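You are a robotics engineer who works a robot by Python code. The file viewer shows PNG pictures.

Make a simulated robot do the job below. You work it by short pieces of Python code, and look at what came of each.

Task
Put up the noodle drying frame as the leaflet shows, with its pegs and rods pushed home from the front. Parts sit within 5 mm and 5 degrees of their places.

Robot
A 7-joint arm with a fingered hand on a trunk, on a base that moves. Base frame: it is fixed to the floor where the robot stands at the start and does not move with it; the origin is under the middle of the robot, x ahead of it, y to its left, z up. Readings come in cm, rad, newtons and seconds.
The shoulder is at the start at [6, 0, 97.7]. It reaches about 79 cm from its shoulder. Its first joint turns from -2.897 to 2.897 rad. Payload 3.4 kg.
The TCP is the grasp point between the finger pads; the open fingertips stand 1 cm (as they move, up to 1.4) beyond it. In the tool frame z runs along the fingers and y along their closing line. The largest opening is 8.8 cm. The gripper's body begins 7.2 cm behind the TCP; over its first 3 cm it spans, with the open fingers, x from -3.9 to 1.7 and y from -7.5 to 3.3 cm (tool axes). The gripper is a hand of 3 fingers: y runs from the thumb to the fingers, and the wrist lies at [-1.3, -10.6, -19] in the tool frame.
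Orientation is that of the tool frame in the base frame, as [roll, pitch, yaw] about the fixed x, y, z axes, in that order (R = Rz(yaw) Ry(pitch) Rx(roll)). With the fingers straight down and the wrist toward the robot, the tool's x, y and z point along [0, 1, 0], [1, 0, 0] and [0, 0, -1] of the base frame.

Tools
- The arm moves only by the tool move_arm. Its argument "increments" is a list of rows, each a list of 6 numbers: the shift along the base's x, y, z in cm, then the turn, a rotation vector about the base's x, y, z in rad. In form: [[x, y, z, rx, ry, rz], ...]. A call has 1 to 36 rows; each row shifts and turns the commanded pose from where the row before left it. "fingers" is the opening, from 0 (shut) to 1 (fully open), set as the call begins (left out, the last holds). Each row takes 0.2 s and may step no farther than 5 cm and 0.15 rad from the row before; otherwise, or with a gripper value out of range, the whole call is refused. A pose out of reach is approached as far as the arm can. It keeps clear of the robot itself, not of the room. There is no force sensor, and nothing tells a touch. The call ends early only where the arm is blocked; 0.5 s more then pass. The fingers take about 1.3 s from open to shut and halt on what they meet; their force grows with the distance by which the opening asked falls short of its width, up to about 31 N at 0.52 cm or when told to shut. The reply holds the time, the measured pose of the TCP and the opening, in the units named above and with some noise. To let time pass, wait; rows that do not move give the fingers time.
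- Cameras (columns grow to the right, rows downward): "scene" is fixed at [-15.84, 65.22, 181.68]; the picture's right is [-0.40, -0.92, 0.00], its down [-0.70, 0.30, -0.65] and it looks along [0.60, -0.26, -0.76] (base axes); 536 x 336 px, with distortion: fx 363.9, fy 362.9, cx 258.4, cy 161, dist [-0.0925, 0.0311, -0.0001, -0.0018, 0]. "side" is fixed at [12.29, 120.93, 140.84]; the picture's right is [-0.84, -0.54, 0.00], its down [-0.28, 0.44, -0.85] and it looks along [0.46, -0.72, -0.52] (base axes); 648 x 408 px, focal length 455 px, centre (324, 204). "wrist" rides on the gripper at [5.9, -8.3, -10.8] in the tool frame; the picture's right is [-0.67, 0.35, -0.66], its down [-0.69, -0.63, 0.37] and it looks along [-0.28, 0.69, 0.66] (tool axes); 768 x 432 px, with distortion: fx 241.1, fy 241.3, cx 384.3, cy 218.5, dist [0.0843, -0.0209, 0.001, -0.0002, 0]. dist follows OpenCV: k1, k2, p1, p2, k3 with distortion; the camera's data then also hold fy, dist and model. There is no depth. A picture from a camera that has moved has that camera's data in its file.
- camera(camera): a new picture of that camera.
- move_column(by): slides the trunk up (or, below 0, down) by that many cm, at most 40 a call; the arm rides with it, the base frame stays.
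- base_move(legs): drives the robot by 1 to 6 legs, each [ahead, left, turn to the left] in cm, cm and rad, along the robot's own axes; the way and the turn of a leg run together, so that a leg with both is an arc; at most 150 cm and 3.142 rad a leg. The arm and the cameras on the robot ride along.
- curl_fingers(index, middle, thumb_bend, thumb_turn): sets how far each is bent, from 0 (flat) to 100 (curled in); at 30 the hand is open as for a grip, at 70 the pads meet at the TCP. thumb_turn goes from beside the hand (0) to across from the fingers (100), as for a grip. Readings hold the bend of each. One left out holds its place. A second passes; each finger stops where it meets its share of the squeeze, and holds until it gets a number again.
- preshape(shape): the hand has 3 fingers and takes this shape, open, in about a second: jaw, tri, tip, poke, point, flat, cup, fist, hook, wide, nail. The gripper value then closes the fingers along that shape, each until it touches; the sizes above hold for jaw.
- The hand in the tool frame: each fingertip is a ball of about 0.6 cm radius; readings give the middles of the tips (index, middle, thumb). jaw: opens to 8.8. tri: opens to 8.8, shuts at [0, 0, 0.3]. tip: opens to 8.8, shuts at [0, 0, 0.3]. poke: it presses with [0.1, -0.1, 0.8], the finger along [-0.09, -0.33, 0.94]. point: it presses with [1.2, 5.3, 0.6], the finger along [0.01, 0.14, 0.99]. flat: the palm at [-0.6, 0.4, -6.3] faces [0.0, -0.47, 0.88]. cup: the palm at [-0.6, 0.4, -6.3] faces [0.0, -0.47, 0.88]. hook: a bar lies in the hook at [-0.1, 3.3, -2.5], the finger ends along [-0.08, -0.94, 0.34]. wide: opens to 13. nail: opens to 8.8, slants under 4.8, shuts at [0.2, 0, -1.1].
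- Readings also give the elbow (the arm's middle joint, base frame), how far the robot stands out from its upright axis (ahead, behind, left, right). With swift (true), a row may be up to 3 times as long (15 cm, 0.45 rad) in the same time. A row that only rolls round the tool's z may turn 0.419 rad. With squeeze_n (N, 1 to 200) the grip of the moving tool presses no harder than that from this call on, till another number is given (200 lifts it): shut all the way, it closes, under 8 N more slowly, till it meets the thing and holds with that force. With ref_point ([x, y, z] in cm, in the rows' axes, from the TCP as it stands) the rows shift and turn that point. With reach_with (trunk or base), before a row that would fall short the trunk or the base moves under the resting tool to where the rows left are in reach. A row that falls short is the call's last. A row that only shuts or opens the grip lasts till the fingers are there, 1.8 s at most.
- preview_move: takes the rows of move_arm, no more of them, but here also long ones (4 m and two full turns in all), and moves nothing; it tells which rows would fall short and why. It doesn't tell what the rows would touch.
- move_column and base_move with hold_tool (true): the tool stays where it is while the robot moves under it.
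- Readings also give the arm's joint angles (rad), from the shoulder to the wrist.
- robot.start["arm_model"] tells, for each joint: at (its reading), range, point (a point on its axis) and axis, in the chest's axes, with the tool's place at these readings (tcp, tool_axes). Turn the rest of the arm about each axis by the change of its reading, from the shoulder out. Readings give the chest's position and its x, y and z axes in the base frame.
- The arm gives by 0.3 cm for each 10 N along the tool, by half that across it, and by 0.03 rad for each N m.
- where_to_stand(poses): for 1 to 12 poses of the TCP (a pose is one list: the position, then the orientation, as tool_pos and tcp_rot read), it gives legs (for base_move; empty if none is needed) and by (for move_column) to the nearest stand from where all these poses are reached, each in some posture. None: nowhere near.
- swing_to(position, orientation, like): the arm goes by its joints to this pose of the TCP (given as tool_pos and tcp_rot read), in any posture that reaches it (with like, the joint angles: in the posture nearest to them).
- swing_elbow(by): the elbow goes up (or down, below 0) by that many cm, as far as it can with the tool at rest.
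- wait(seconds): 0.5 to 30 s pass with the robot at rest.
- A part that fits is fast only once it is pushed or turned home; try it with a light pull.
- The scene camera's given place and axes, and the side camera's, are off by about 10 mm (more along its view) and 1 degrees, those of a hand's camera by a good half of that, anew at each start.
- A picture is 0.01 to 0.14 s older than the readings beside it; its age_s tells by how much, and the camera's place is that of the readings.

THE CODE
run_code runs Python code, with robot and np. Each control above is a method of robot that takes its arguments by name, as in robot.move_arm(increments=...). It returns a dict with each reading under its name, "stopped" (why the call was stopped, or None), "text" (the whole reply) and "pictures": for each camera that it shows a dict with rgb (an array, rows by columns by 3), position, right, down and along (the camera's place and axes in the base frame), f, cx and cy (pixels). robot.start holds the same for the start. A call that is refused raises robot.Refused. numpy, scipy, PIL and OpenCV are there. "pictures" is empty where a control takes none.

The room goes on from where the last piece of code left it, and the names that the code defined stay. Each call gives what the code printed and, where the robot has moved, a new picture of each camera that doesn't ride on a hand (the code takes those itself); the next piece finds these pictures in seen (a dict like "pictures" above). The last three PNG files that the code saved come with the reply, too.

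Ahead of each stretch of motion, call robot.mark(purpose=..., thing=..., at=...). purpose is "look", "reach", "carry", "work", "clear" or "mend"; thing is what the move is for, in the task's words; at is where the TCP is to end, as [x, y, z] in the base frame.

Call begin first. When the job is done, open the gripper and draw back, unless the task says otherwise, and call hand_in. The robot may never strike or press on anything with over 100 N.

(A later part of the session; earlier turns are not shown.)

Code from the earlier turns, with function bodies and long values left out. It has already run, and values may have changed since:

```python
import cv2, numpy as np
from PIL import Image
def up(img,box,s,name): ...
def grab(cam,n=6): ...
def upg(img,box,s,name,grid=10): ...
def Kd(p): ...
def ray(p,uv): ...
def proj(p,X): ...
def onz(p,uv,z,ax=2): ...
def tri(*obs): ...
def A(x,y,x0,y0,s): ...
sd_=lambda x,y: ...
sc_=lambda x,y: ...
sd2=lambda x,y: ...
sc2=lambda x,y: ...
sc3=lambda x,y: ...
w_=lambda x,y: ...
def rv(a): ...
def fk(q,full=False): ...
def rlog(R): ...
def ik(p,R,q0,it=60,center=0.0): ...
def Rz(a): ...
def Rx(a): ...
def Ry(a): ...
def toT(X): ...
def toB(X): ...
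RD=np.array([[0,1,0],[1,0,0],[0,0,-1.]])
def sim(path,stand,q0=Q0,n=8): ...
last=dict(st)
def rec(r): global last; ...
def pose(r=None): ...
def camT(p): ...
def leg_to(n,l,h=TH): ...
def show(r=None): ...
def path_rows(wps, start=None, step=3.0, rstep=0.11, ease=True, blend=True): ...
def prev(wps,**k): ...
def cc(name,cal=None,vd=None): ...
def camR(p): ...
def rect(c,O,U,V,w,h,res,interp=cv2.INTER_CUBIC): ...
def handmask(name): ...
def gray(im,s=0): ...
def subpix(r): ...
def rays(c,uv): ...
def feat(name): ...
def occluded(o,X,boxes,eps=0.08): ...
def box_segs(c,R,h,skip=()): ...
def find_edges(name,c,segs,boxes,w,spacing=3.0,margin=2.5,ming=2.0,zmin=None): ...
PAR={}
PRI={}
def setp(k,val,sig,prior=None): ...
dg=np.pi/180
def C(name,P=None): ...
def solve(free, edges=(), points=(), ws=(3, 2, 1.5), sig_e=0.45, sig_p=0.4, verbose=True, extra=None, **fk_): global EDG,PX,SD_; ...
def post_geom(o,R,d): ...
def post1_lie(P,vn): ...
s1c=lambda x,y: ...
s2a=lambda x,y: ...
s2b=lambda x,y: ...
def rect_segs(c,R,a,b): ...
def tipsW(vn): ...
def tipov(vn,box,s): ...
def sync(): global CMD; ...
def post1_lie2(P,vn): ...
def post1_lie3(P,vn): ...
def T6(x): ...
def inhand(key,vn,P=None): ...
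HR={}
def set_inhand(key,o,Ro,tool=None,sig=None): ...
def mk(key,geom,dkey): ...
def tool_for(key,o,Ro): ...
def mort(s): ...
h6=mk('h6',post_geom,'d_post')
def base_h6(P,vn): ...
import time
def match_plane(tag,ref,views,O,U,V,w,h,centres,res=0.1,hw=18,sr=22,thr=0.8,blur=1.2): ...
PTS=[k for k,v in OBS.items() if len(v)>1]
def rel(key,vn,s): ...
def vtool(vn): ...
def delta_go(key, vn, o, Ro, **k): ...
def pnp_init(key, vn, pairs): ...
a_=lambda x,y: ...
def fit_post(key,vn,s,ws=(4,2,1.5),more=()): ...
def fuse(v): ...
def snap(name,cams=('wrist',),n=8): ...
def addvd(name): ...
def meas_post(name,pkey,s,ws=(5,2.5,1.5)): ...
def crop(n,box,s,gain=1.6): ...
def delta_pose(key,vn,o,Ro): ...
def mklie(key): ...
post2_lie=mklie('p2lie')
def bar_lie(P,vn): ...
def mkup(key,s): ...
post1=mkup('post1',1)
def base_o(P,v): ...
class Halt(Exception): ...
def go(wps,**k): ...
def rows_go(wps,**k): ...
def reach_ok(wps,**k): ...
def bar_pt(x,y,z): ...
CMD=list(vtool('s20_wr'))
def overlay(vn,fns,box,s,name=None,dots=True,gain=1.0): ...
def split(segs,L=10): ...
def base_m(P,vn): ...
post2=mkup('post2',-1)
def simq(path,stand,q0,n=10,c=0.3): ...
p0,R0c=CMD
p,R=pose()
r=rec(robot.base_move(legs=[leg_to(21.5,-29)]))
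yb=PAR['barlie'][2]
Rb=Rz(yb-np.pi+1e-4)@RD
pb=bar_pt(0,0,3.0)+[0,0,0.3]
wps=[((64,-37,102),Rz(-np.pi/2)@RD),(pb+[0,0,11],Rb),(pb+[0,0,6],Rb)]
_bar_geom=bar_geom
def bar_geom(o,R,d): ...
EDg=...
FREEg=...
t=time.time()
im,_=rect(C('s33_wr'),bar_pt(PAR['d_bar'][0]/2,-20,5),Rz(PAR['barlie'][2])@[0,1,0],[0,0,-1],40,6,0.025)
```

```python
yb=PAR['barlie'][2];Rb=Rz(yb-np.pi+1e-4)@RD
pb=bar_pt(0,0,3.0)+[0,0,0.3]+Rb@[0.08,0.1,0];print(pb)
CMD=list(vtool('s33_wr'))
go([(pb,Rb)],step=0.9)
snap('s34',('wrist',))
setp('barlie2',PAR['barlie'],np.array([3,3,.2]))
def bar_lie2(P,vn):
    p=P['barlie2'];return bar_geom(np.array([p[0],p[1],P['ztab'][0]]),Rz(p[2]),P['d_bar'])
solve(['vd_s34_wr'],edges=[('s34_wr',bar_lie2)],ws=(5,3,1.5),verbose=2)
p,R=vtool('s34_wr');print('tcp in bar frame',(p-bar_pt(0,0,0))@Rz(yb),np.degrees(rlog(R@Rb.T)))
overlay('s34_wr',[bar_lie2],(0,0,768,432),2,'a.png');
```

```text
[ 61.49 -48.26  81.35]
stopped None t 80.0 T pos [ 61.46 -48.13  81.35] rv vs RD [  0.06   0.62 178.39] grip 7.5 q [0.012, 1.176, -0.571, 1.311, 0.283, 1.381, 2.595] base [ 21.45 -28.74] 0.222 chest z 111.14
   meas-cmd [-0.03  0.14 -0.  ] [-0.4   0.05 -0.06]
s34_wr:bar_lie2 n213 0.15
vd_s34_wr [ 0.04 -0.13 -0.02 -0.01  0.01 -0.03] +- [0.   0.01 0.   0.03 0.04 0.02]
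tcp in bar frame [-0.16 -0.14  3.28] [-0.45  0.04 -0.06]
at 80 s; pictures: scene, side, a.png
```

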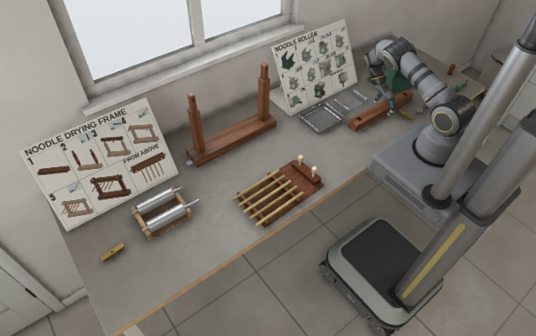

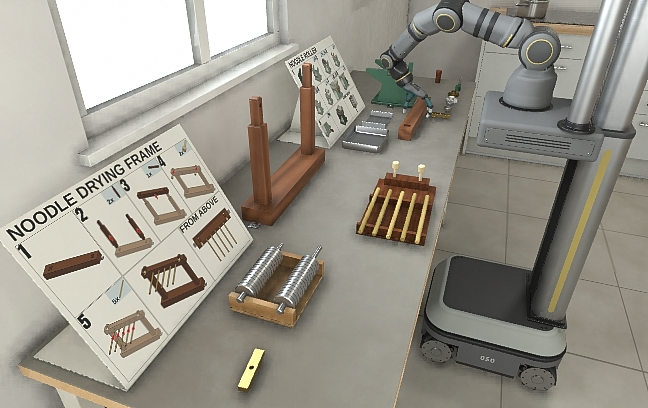

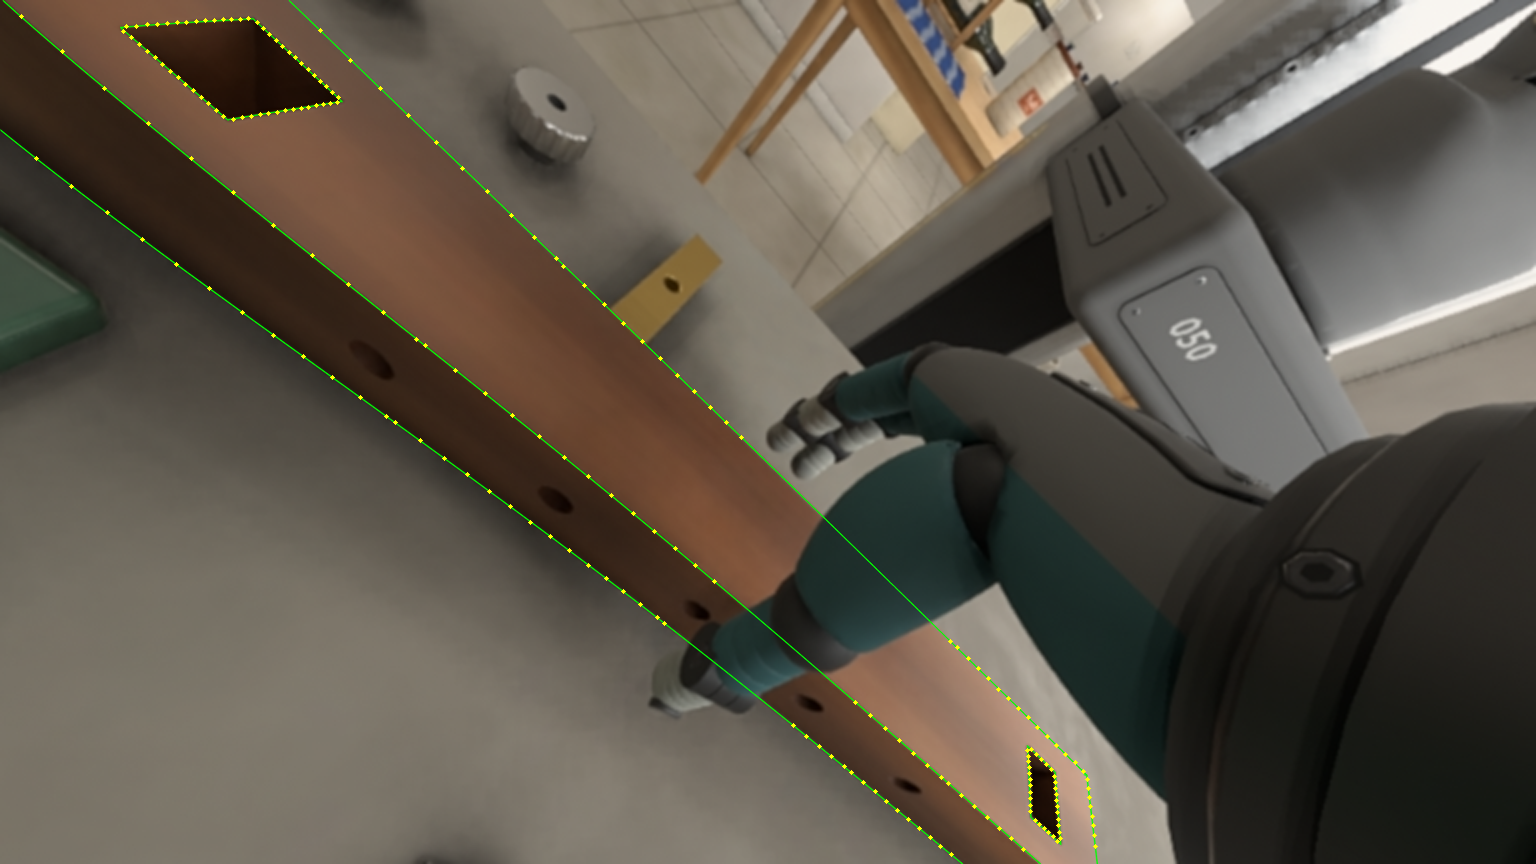

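```python
rows_go([tuple(CMD)]*3,fingers=0.0,squeeze_n=23);print(last['fingertips'])
assert 3<last['grip_width']<4.7
snap('s35',('wrist',))
# bar frame as placed: x away from the hole face
set_inhand('h35',bar_pt(0,0,0),Rz(yb+np.pi),vtool('s35_wr'));h35=mk('h35',bar_geom,'d_bar')
solve(['h35'],edges=[('s35_wr',h35)],ws=(6,3,1.5))
assert np.abs(PAR['h35'][3:]).max()<0.06
robot.mark(purpose='carry',thing='top bar',at=toB([85.65,13.78,105.3]).tolist())
go([(CMD[0]+[0,0,5],None)],step=1.0);print(last['fingertips'])
def rehand(name,pkey,geom,dkey,sig=(.3,.3,.3,.05,.05,.05)):
    key='h'+name;x=PAR[pkey];HR[key]=rv(x[3:])@HR[pkey];setp(key,np.r_[x[:3],0,0,0],np.array(sig));return key,mk(key,geom,dkey)
snap('s36',('wrist','side'));key,f=rehand('s36','h35',bar_geom,'d_bar')
solve([key],edges=[('s36_wr',f)],ws=(8,4,1.5))
o,R=inhand(key,'s36_wr');print(o,np.degrees(rlog(R@Rz(yb+np.pi).T)))
overlay('s36_wr',[f],(0,0,768,432),2,'a.png');
```

```text
stopped None t 82.5 T pos [ 61.46 -48.18  81.35] rv vs RD [  0.06   0.62 178.39] grip 3.36 q [0.014, 1.176, -0.572, 1.309, 0.283, 1.382, 2.595] base [ 21.45 -28.74] 0.222 chest z 111.26
   meas-cmd [-0.03  0.09 -0.  ] [-0.4   0.05 -0.06]
[[0.57, 2.29, 0.3], [-0.9, 2.35, 0.35], [-0.06, -2.77, 0.33]]
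s35_wr:h35 n213 0.13
h35 [-0.21 -0.2   3.28  0.    0.    0.02] +- [0.01 0.01 0.01 0.06 0.04 0.03]
stopped None t 85.0 T pos [ 61.38 -48.2   86.38] rv vs RD [  0.06   0.62 178.39] grip 3.32 q [-0.021, 1.051, -0.613, 1.37, 0.248, 1.449, 2.576] base [ 21.45 -28.74] 0.222 chest z 111.25
   meas-cmd [-0.11  0.06  0.03] [-0.4   0.05 -0.06]
[[0.57, 2.29, 0.3], [-0.83, 2.34, 0.45], [-0.06, -2.77, 0.33]]
s36_wr:hs36 n211 0.16
hs36 [-0.21 -0.19  3.32 -0.11 -0.17 -0.06] +- [0.01 0.01 0.01 0.06 0.04 0.03]
[ 61.51 -48.08  82.98] [0.13 0.15 0.04]
at 85 s; pictures: scene, side, a.png
```

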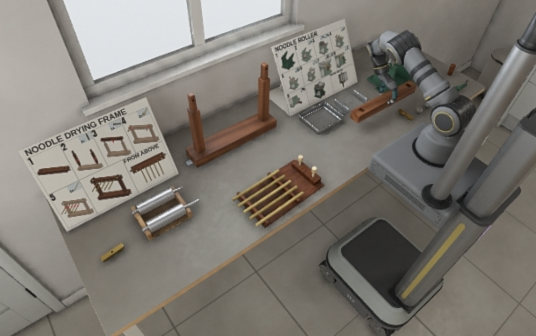

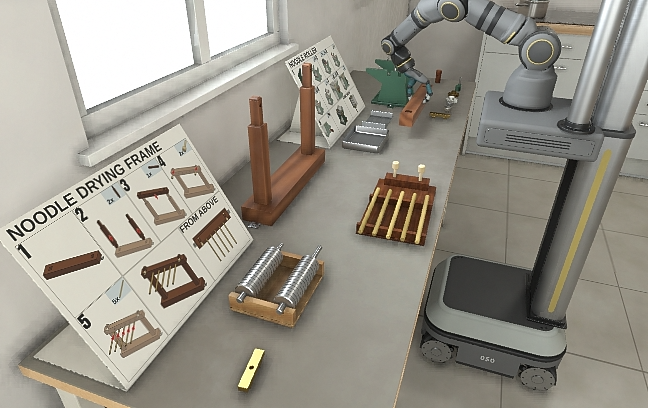

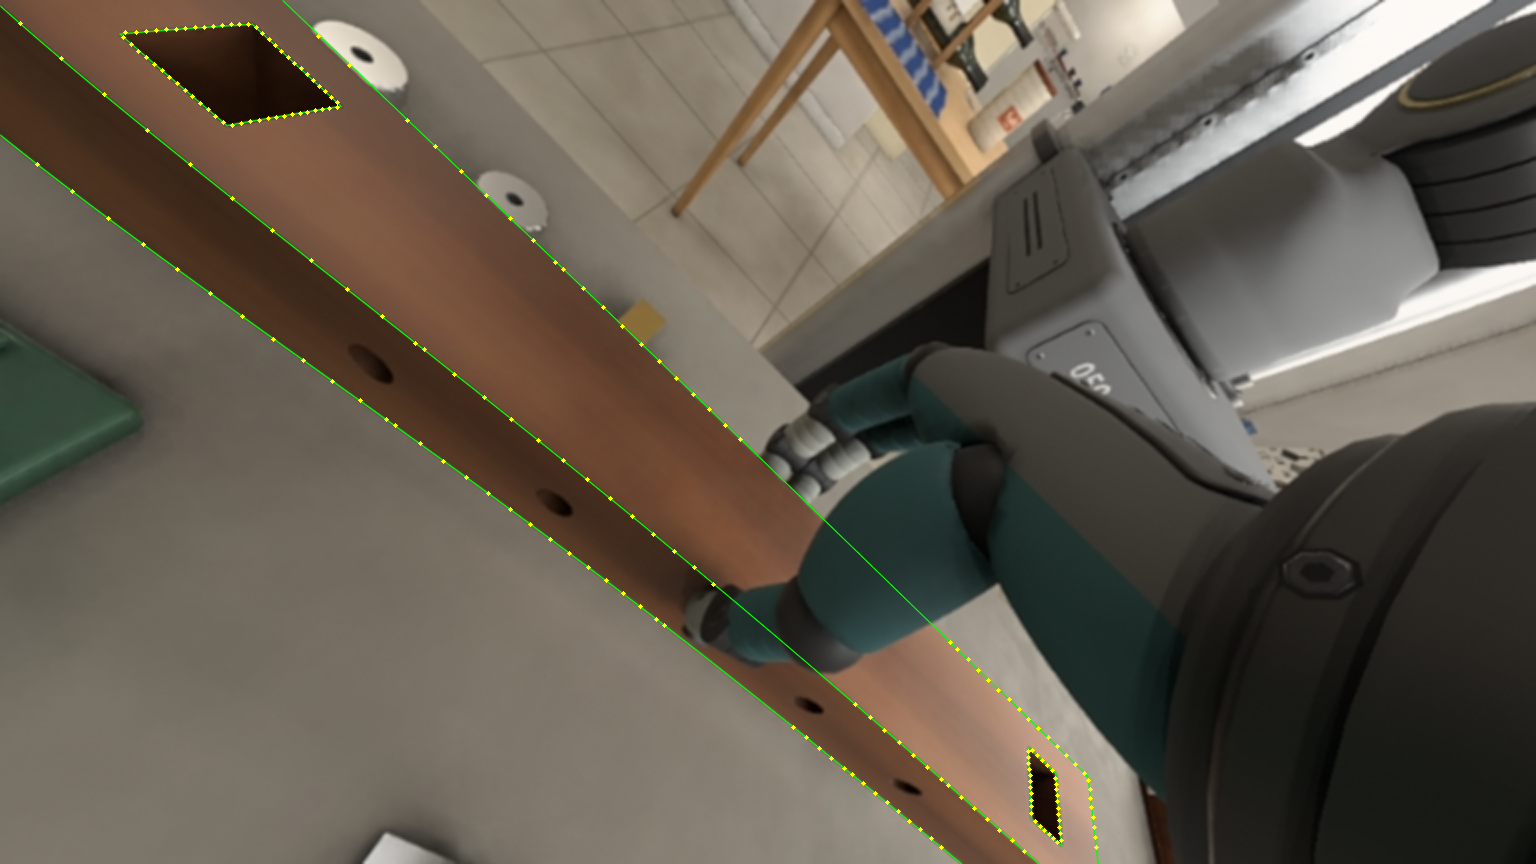

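```python
p0,R0c=CMD
Re=tool_for(key,[0,0,0],np.eye(3))[1]
wps=[(p0+[0,1,12],R0c),((62.5,-44,104),Rz(0.6)@R0c),((65,-36,111),Rz(np.pi/2)@R0c),((72,-23,114.5),Re)]
rows,_=path_rows(wps,step=2.6,rstep=0.11);print(len(rows))
reach_ok(wps,step=4,rstep=0.14)
go(wps,step=2.6,rstep=0.11);print(last['fingertips'])
snap('s37',('wrist','side'));key,f=rehand('s37',key,bar_geom,'d_bar')
solve([key],edges=[('s37_wr',f)],ws=(8,4,1.5))
o,R=inhand(key,'s37_wr');print(o,np.degrees(rlog(R)))
overlay('s37_wr',[f],(0,0,768,432),2,'a.png');print(last['text'])
```

```text
35
28 rows; every row is in reach
stopped None t 92.4 T pos [ 71.96 -22.93 114.59] rv vs RD [ 0.86  0.03 -0.04] grip 3.25 q [-0.663, -0.009, -0.532, 1.81, -0.108, 0.698, 0.194] base [ 21.45 -28.74] 0.222 chest z 111.25
   meas-cmd [-0.04  0.07  0.09] [ 0.24 -0.06  0.05]
[[0.57, 2.29, 0.3], [-0.83, 2.34, 0.45], [-0.01, -2.69, 0.24]]
s37_wr:hs37 n214 0.10
hs37 [-0.19 -0.21  3.34  0.43  0.16  0.53] +- [0.01 0.01 0.01 0.07 0.04 0.03]
[ 71.7  -23.13 111.24] [ 0.37  0.32 -0.56]
time_s: 92.4
tool_pos: [75.27, -6.16, 114.59]
tcp_rot: [-3.141, -0.015, 1.797]
grip_width: 3.25
shape: jaw
bend: [55.0, 54.0, 55.0, 100.0]
fingertips: [[0.57, 2.29, 0.3], [-0.83, 2.34, 0.45], [-0.01, -2.69, 0.24]]
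joint angles: [-0.663, -0.009, -0.532, 1.81, -0.108, 0.698, 0.194]
elbow: [36.27, -21.13, 137.4]
joints allow a turn about the tool's z of: [1.92, -2.094]
trunk travel left (down, up): [-58.6, 0.4]
robot x, y, heading: [27.37, -23.18, 0.222]
stands out: [55.9, 27.2, 27.0, 28.0]
chest position: [27.14, -23.19, 111.25]
chest axes: [[0.975, 0.2221, 0.0002], [-0.2221, 0.975, -0.0006], [-0.0003, 0.0006, 1.0]]
at 92 s; pictures: scene, side, a.png
```

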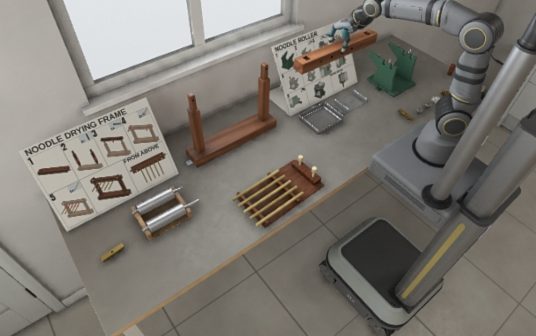

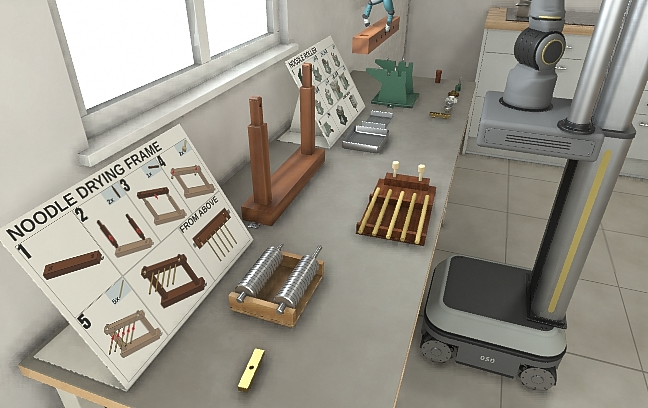

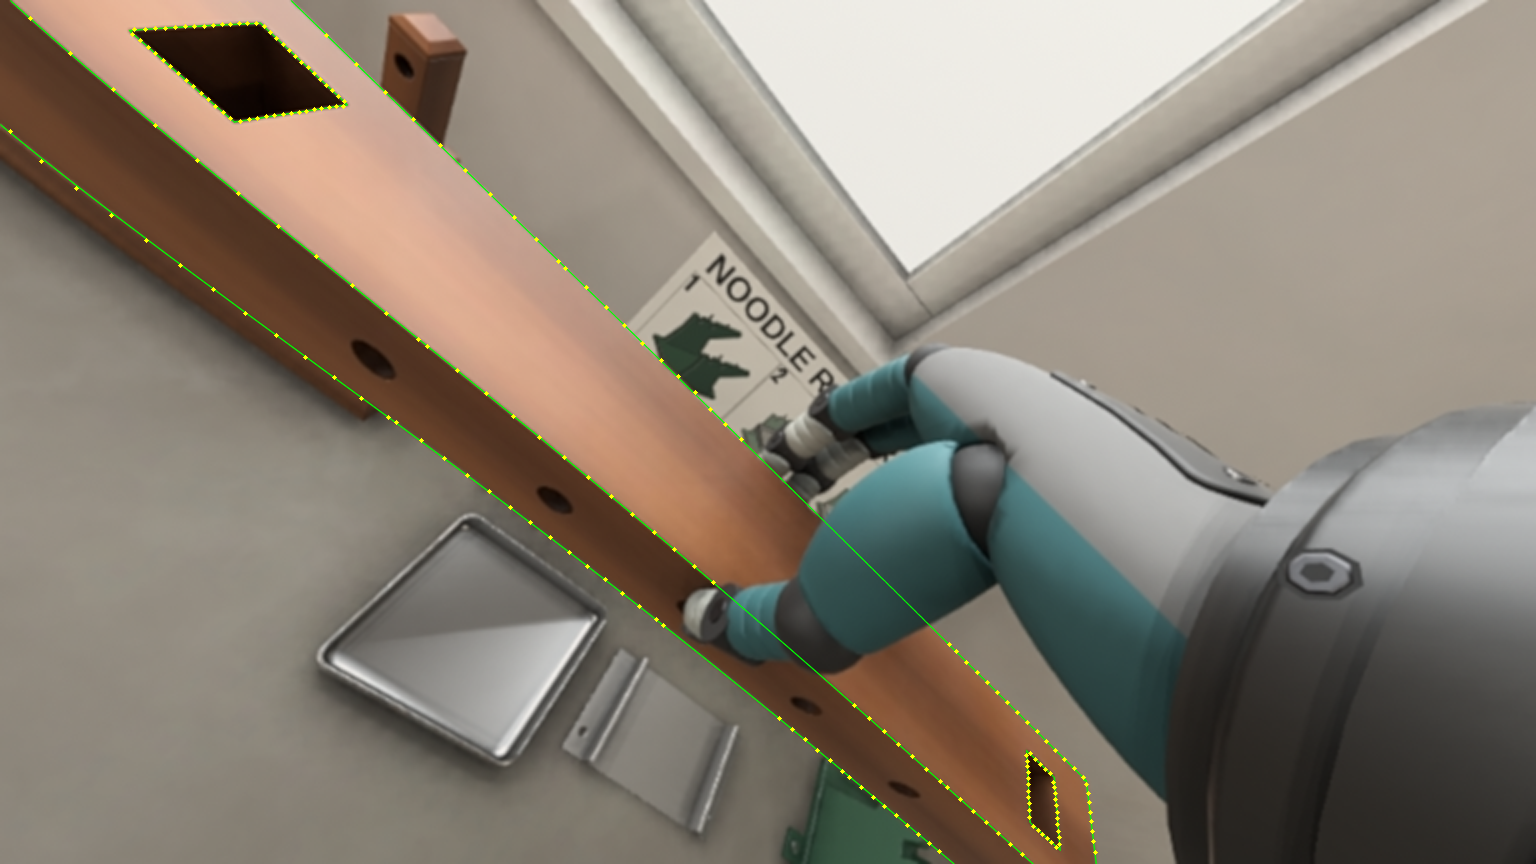

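```python
r=rec(robot.base_move(legs=[leg_to(22,8)]));show();sync();print(last['fingertips'])
snap('s38',('wrist','side','scene'));key,f=rehand('s38',key,bar_geom,'d_bar')
solve([key],edges=[('s38_wr',f)],ws=(8,4,1.5))
o,R=inhand(key,'s38_wr');print(o,np.degrees(rlog(R)))
overlay('s38_wr',[f,post1,post2,base_o],(0,0,768,432),2,'a.png');
```

```text
stopped None t 94.8 T pos [ 72.14  15.   114.59] rv vs RD [ 0.86 -0.09  0.42] grip 3.24 q [-0.663, -0.009, -0.534, 1.81, -0.108, 0.696, 0.192] base [21.77  8.31] 0.237 chest z 111.32
[[0.57, 2.29, 0.3], [-0.83, 2.34, 0.45], [-0.06, -2.73, 0.31]]
s38_wr:hs38 n211 0.15
hs38 [-0.19 -0.2   3.34 -0.18  0.32 -0.46] +- [0.01 0.01 0.01 0.07 0.04 0.03]
[ 71.89  14.84 111.22] [0.7  0.11 0.53]
at 95 s; pictures: scene, side, a.png
```

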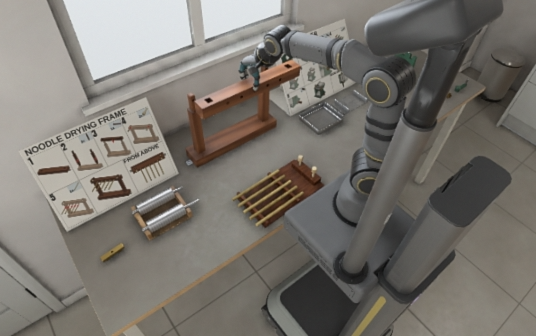

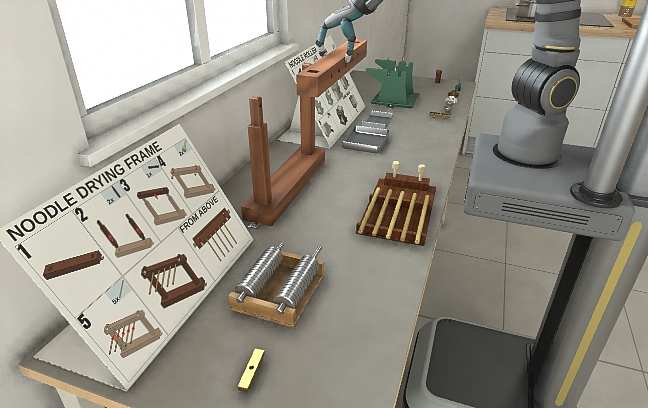

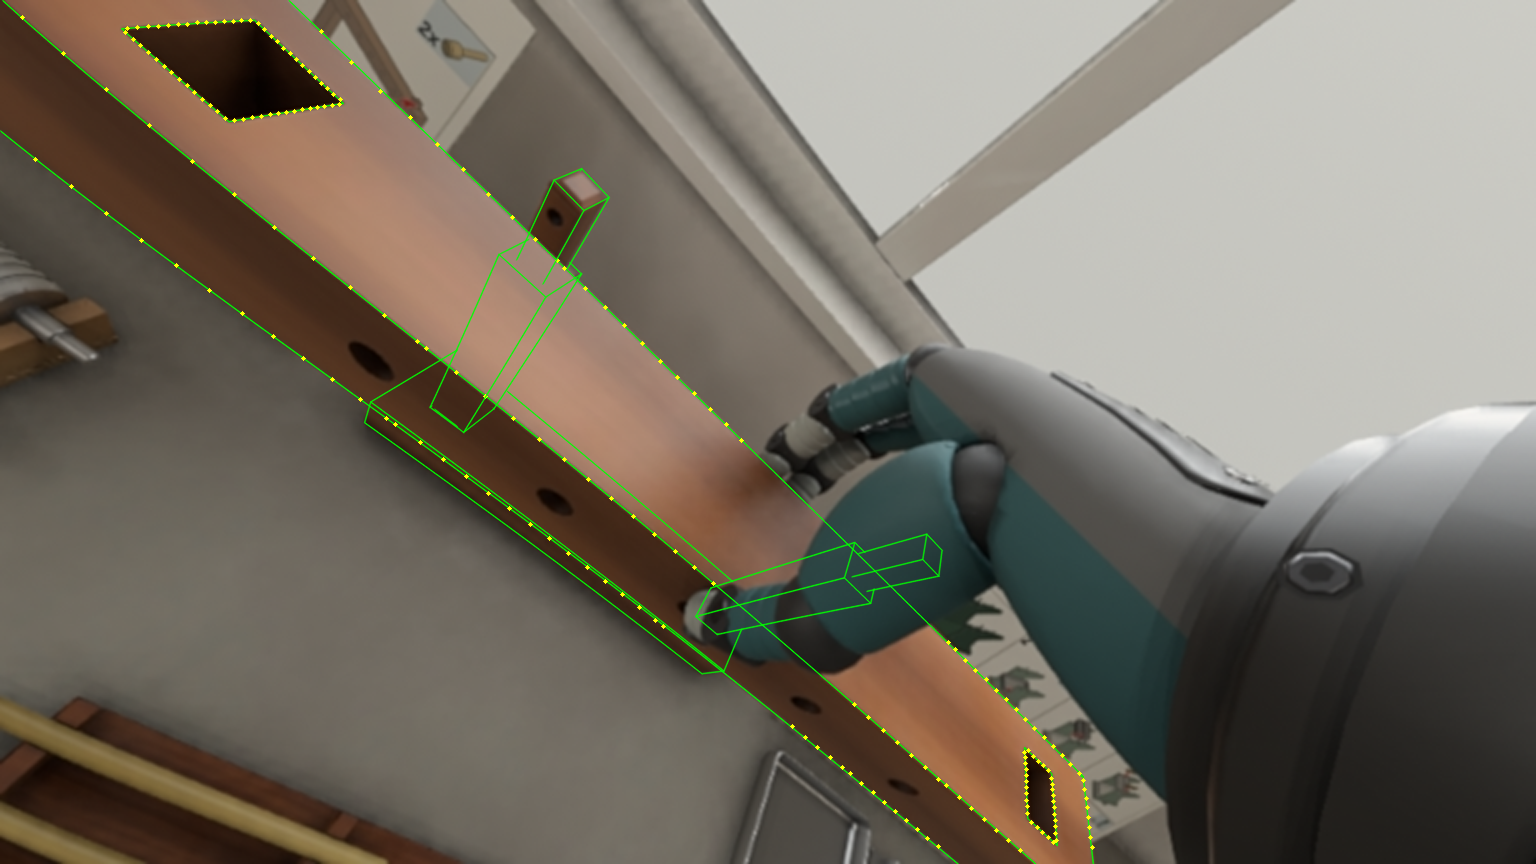

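```python
pbse=PAR['base'];Rm=Rz(pbse[2]);ZS=PAR['ztab'][0]+4.0+20.0
ob=np.array([pbse[0],pbse[1],ZS])
CMD=list(vtool('s38_wr'))
wps=[delta_pose(key,'s38_wr',ob+[-4,0,9.0],Rm),delta_pose(key,'s38_wr',ob+[-1,0,8.3],Rm),delta_pose(key,'s38_wr',ob+[0,0,7.5],Rm)]
reach_ok(wps+[delta_pose(key,'s38_wr',ob,Rm)])
go(wps,step=1.6);print(last['fingertips'])
def meas_bar(name,pkey,ws=(6,3,1.5),posts=False,fixed=True):
    snap(name,('wrist','side','scene'));vn=name+'_wr';key,f=rehand(name,pkey,bar_geom,'d_bar')
    return fit_bar(name,key,ws,posts)
def fit_bar(name,key,ws=(6,3,1.5),posts=False):
    vn=name+'_wr'
    def barv(P,v):
        a,b=bar_geom(*inhand(key,vn,P),P['d_bar']);return a,b+post1(P,v)[1]+post2(P,v)[1]
    def frame(P,v):
        a=post1(P,v)[0]+post2(P,v)[0]+base_m(P,v)[0];return a,barv(P,v)[1]
    solve([key],edges=[(vn,barv)],ws=ws,verbose=False)
    solve([key,'vd_'+vn]+(['post1','post2'] if posts else []),edges=[(vn,barv),(vn,frame),(name+'_si',barv),(name+'_sc',barv)]+([(name+'_si',frame),(name+'_sc',frame)] if posts else []),ws=(3,1.5),verbose=2)
    o,R=inhand(key,vn);print('bar',o-ob,np.degrees(rlog(R@Rm.T)))
    for s,k in((1,'post1'),(-1,'post2')):
        x=PAR[k];top=mort(s)[0]+x[:3]+rv(x[3:])@[0,0,26.1];print(k,'mortise-tenon top',o+R@[0,s*15,0]-top)
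    overlay(vn,[barv,frame],(0,0,640,432),2.3,'a.png')
    Image.fromarray(np.hstack([overlay(name+'_si',[barv,frame],(235,25,335,145),7),overlay(name+'_sc',[barv,frame],(175,35,290,155),7)])).save('b.png')
    return key,vn
key,vn=meas_bar('s39',key)
```

```text
9 rows; every row is in reach
stopped None t 98.2 T pos [ 86.03  13.87 113.05] rv vs RD [ 0.23 -0.15  0.07] grip 3.24 q [-0.356, 0.59, -0.468, 1.115, 0.3, 0.843, -0.072] base [21.77  8.28] 0.237 chest z 111.31
   meas-cmd [ 0.19 -0.09  0.15] [0.09 0.01 0.08]
[[0.57, 2.29, 0.3], [-0.83, 2.34, 0.45], [-0.06, -2.73, 0.31]]
s39_wr:barv n207 0.09; s39_wr:frame n367 0.38; s39_si:barv n94 0.16; s39_sc:barv n95 0.17
hs39 [-0.17 -0.2   3.36  0.08  0.32  0.06] +- [0.01 0.01 0.   0.06 0.03 0.02]
vd_s39_wr [ 0.03  0.06 -0.07 -0.04  0.08  0.09] +- [0.01 0.01 0.01 0.02 0.01 0.01]
bar [ 0.21 -0.02  7.52] [0.29 0.2  0.12]
post1 mortise-tenon top [0.16 0.03 1.43]
post2 mortise-tenon top [ 0.23 -0.02  1.29]
at 98 s; pictures: scene, side, a.png, b.png
```

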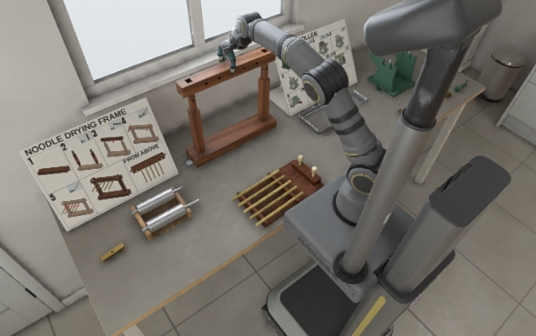

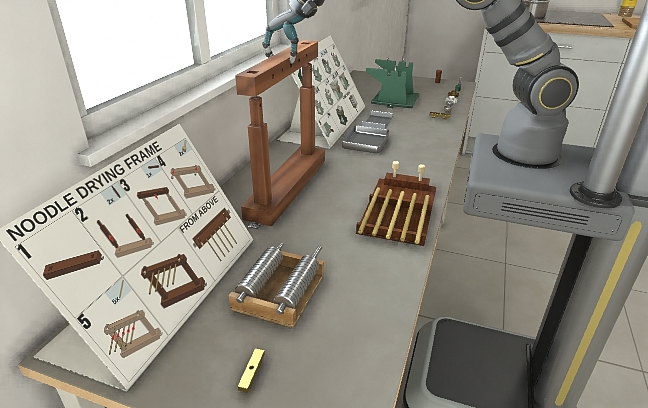

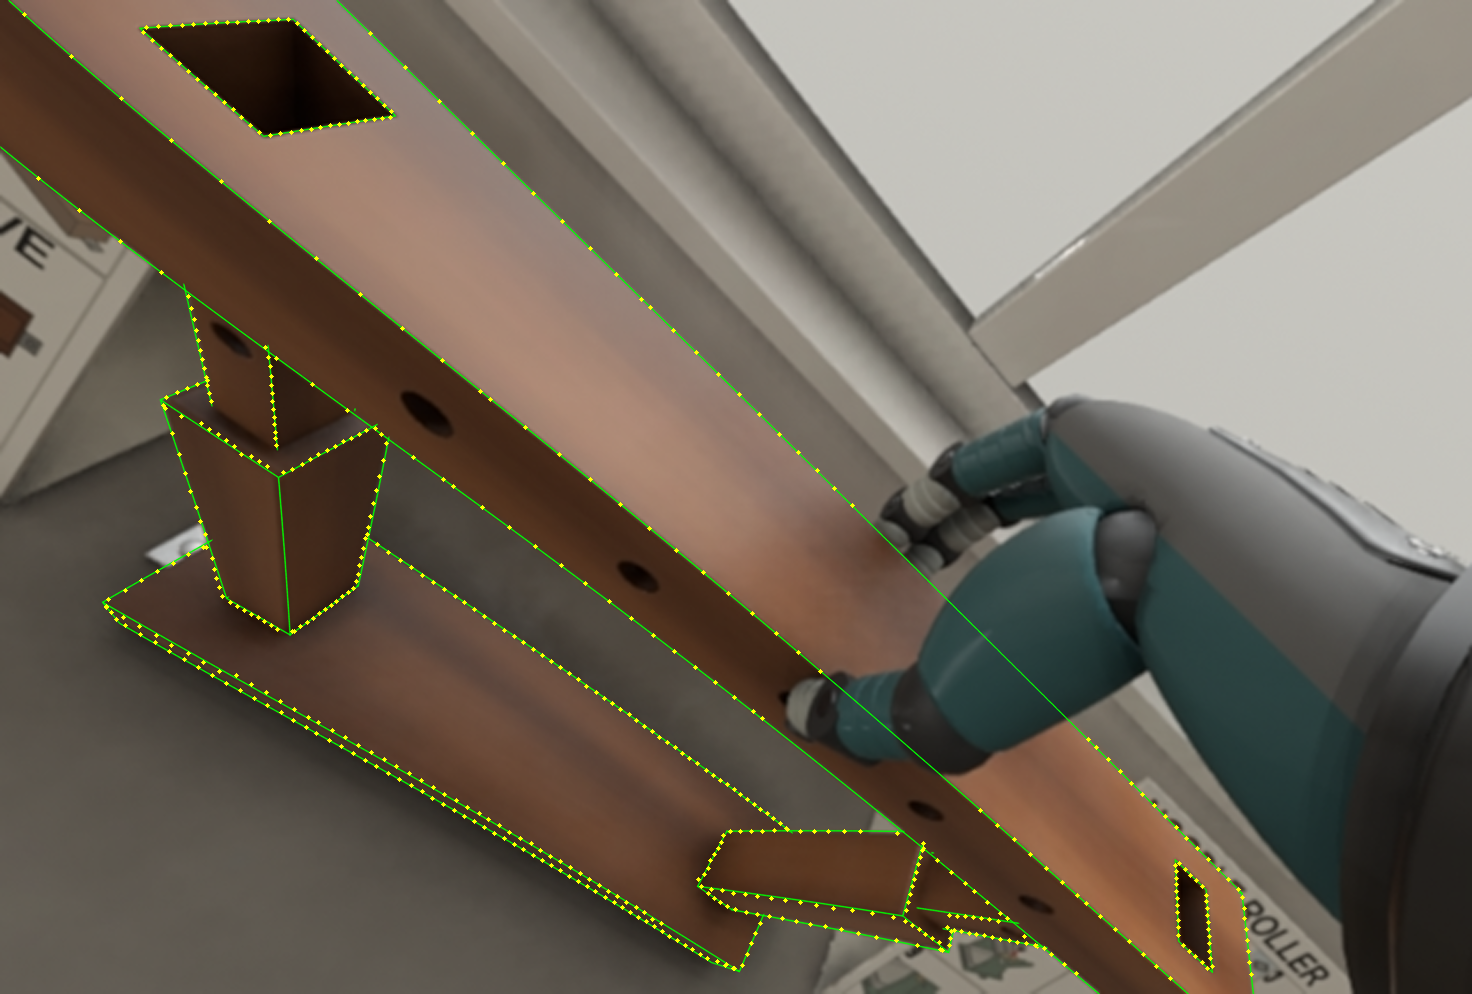

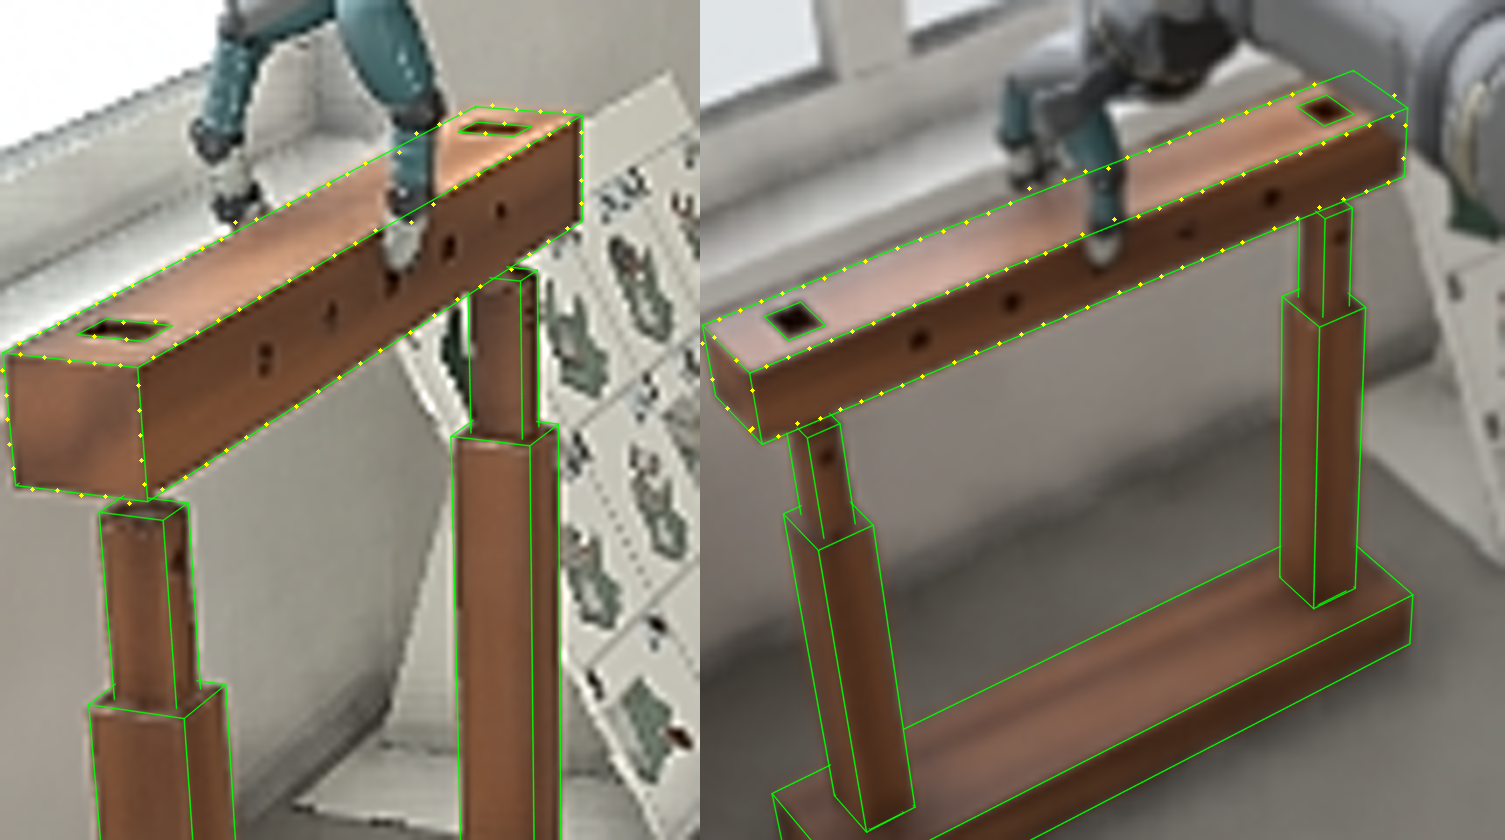

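```python
rows_go([delta_pose(key,vn,ob+[0.02,0,h],Rm) for h in(7.2,6.85,6.5,6.2,5.9,5.6,5.4)]);print(last['fingertips'])
key,vn=meas_bar('s40',key)
```

```text
stopped None t 100.1 T pos [ 85.72  14.08 110.78] rv vs RD [-0.29 -0.38  0.08] grip 3.24 q [-0.375, 0.578, -0.464, 1.21, 0.293, 0.759, -0.075] base [21.77  8.28] 0.237 chest z 111.31
   meas-cmd [ 0.09  0.07 -0.  ] [-0.14 -0.02  0.2 ]
[[0.57, 2.29, 0.3], [-0.83, 2.34, 0.45], [-0.06, -2.73, 0.31]]
s40_wr:barv n107 0.36; s40_wr:frame n293 0.36; s40_si:barv n74 1.10; s40_sc:barv n82 1.15
hs40 [ 0.44 -0.27  3.2   0.82 -1.62  1.95] +- [0.02 0.01 0.01 0.12 0.08 0.05]
vd_s40_wr [-0.   -0.14  0.05  0.04 -0.09  0.11] +- [0.01 0.02 0.01 0.03 0.02 0.02]
bar [-0.19  0.61  5.57] [-1.65  0.58 -1.81]
post1 mortise-tenon top [ 0.27  0.65 -1.02]
post2 mortise-tenon top [-0.67  0.63 -0.14]
at 100 s; pictures: scene, side, a.png, b.png
```

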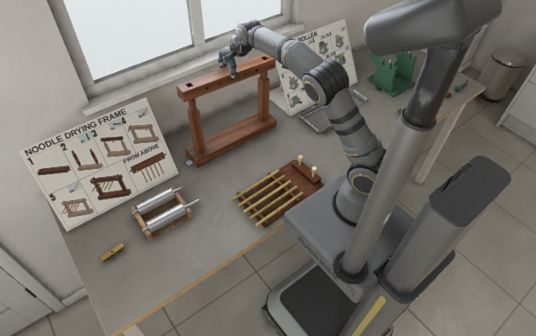

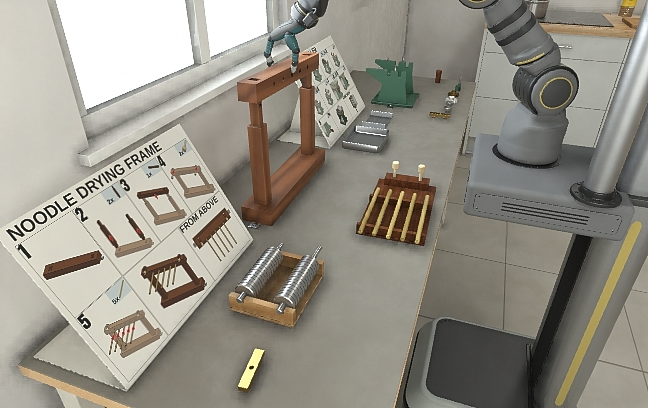

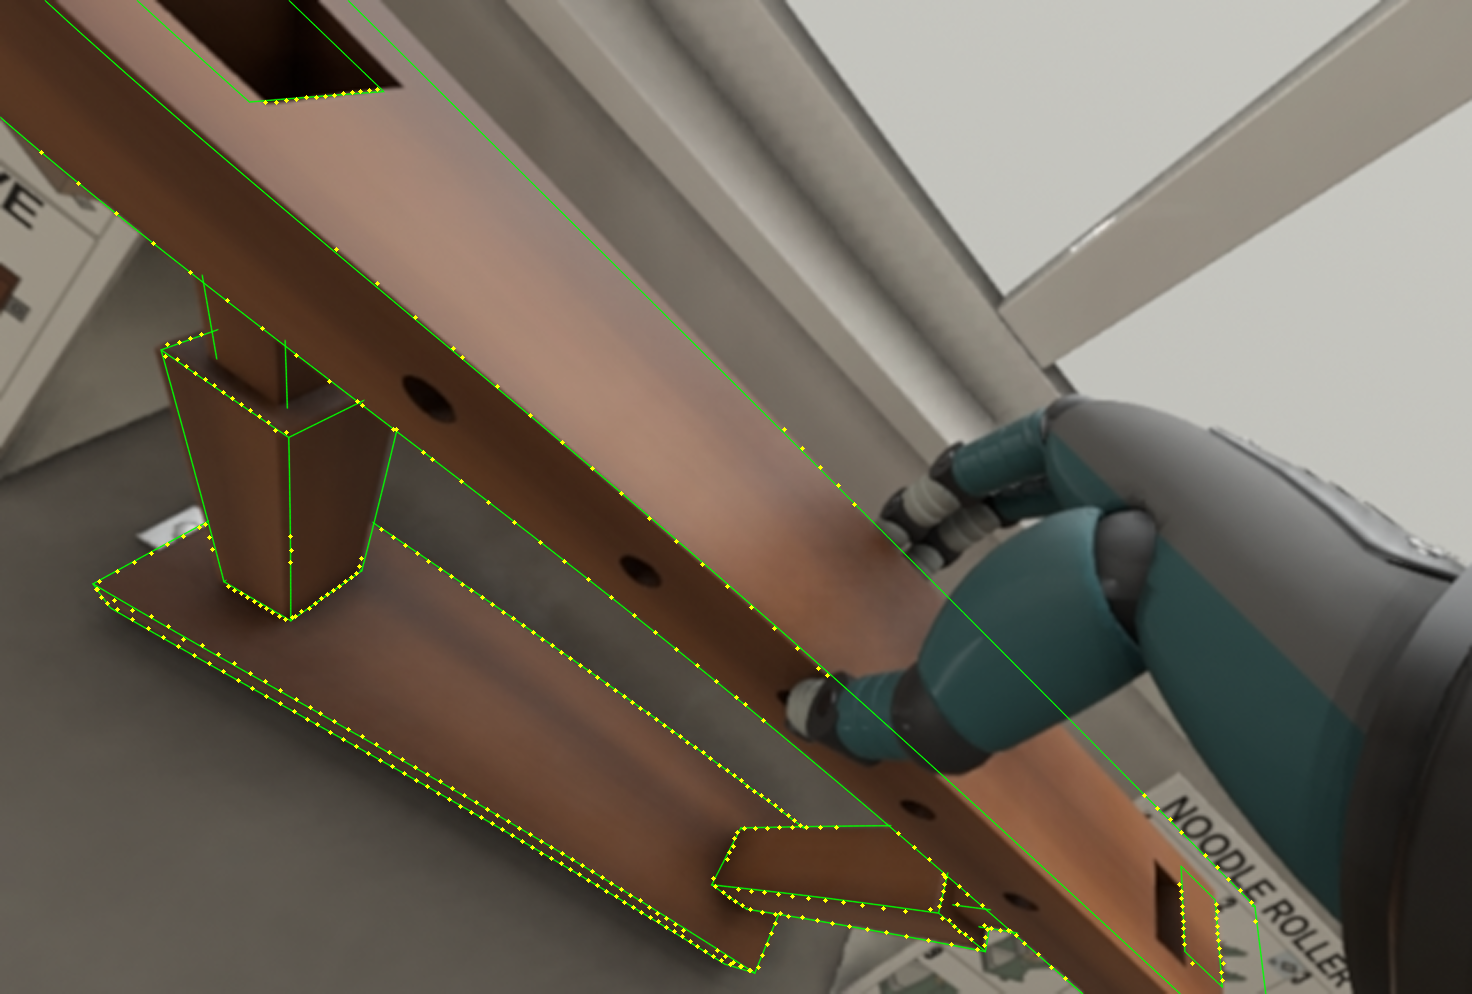

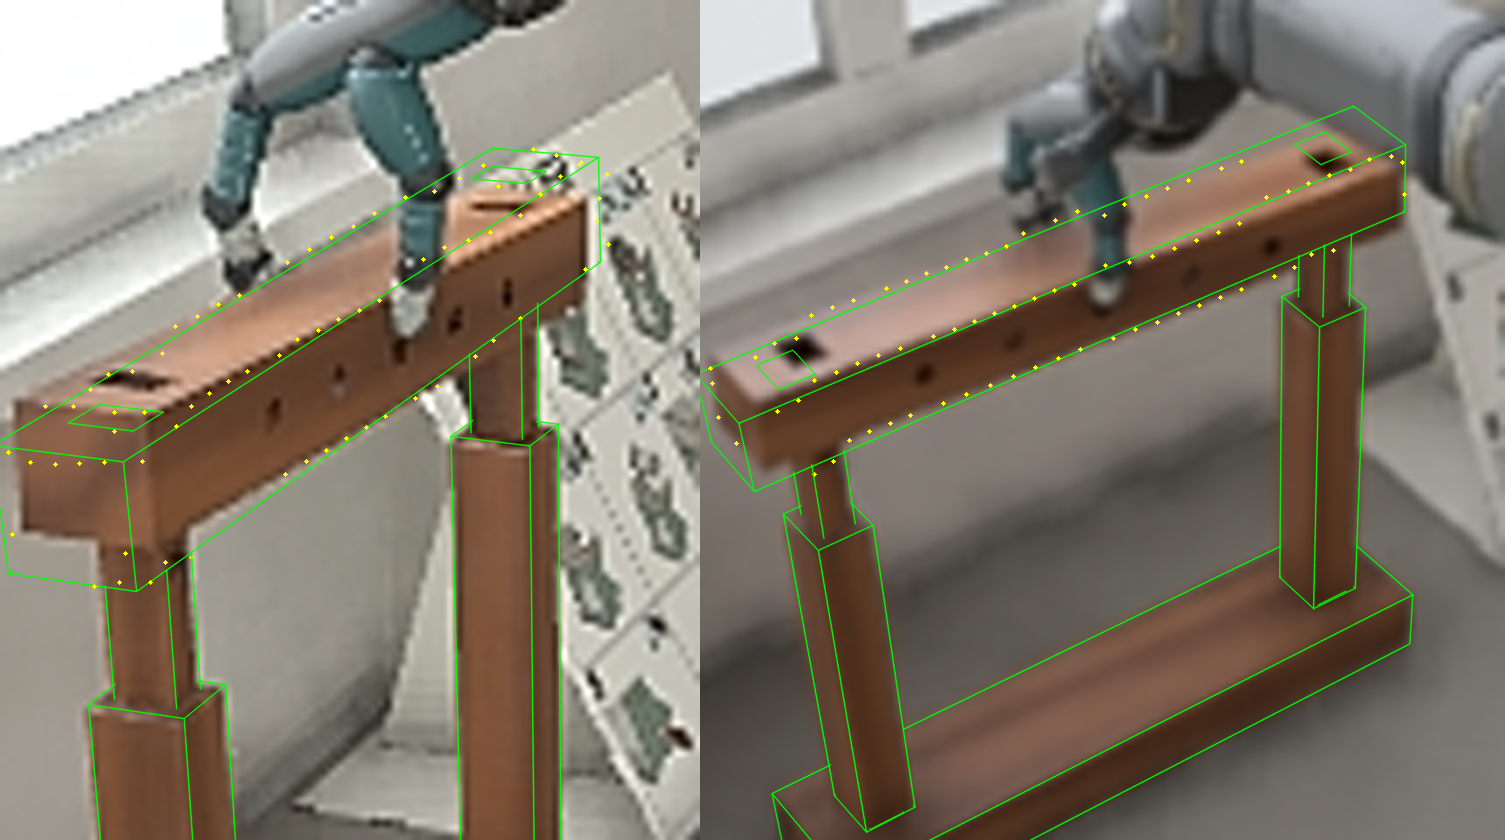

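```python
a_=lambda x,y:A(x,y,0,0,2.3)
HR['hs40']=rv(PAR['hs39'][3:])@HR['hs39'];PAR['hs40']=np.r_[PAR['hs39'][:3],0,0,0]
pnp_init('hs40','s40_wr',[((-1.12,14.06,4),a_(268,100)),((1.12,14.06,4),a_(403,86)),((1.12,-14.06,4),a_(1155,862)),((-1.12,-14.06,4),a_(1158,937)),((-2.2,10,2),a_(428,398)),((-2.2,5,2),a_(640,571)),((-2.2,-5,2),a_(917,810)),((-2.2,-10,2),a_(1020,902))])
PAR['vd_s40_wr'][:]=0
key,vn=fit_bar('s40','hs40',ws=(4,2),posts=True)
key,vn=fit_bar('s40','hs40',ws=(2,),posts=True)
```

```text
s40_wr:barv n187 0.09; s40_wr:frame n301 0.30; s40_si:barv n91 0.18; s40_sc:barv n95 0.16; s40_si:frame n223 0.19; s40_sc:frame n185 0.17
hs40 [-0.01 -0.2   3.36 -0.05  2.92  0.06] +- [0.01 0.01 0.01 0.06 0.03 0.03]
vd_s40_wr [ 0.05 -0.02  0.03 -0.06  0.01  0.08] +- [0.02 0.02 0.01 0.03 0.03 0.02]
post1 [-0.   -0.01  0.04  0.08  0.31  1.75] +- [0.01 0.02 0.03 0.06 0.05 0.29]
post2 [-0.01  0.02  0.11 -0.38  0.06  0.79] +- [0.02 0.04 0.05 0.15 0.07 0.28]
bar [-0.08  0.28  5.41] [ 2.78 -0.18  0.09]
post1 mortise-tenon top [-0.24  0.29  0.07]
post2 mortise-tenon top [-0.07  0.12 -1.46]
s40_wr:barv n187 0.10; s40_wr:frame n322 0.31; s40_si:barv n91 0.18; s40_sc:barv n95 0.16; s40_si:frame n224 0.20; s40_sc:frame n184 0.15
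hs40 [-0.01 -0.2   3.36 -0.05  2.91  0.06] +- [0.01 0.01 0.01 0.06 0.03 0.03]
vd_s40_wr [ 0.04 -0.03  0.03 -0.04  0.    0.09] +- [0.02 0.02 0.01 0.03 0.03 0.02]
post1 [-0.   -0.04  0.15 -0.39  0.15  2.76] +- [0.01 0.02 0.03 0.06 0.05 0.24]
post2 [-0.01 -0.01  0.13 -0.49  0.03  0.78] +- [0.02 0.04 0.05 0.14 0.07 0.28]
bar [-0.08  0.26  5.4 ] [ 2.8  -0.18  0.09]
post1 mortise-tenon top [-0.16  0.1  -0.05]
post2 mortise-tenon top [-0.06  0.07 -1.49]
at 100 s; pictures: a.png, b.png
```

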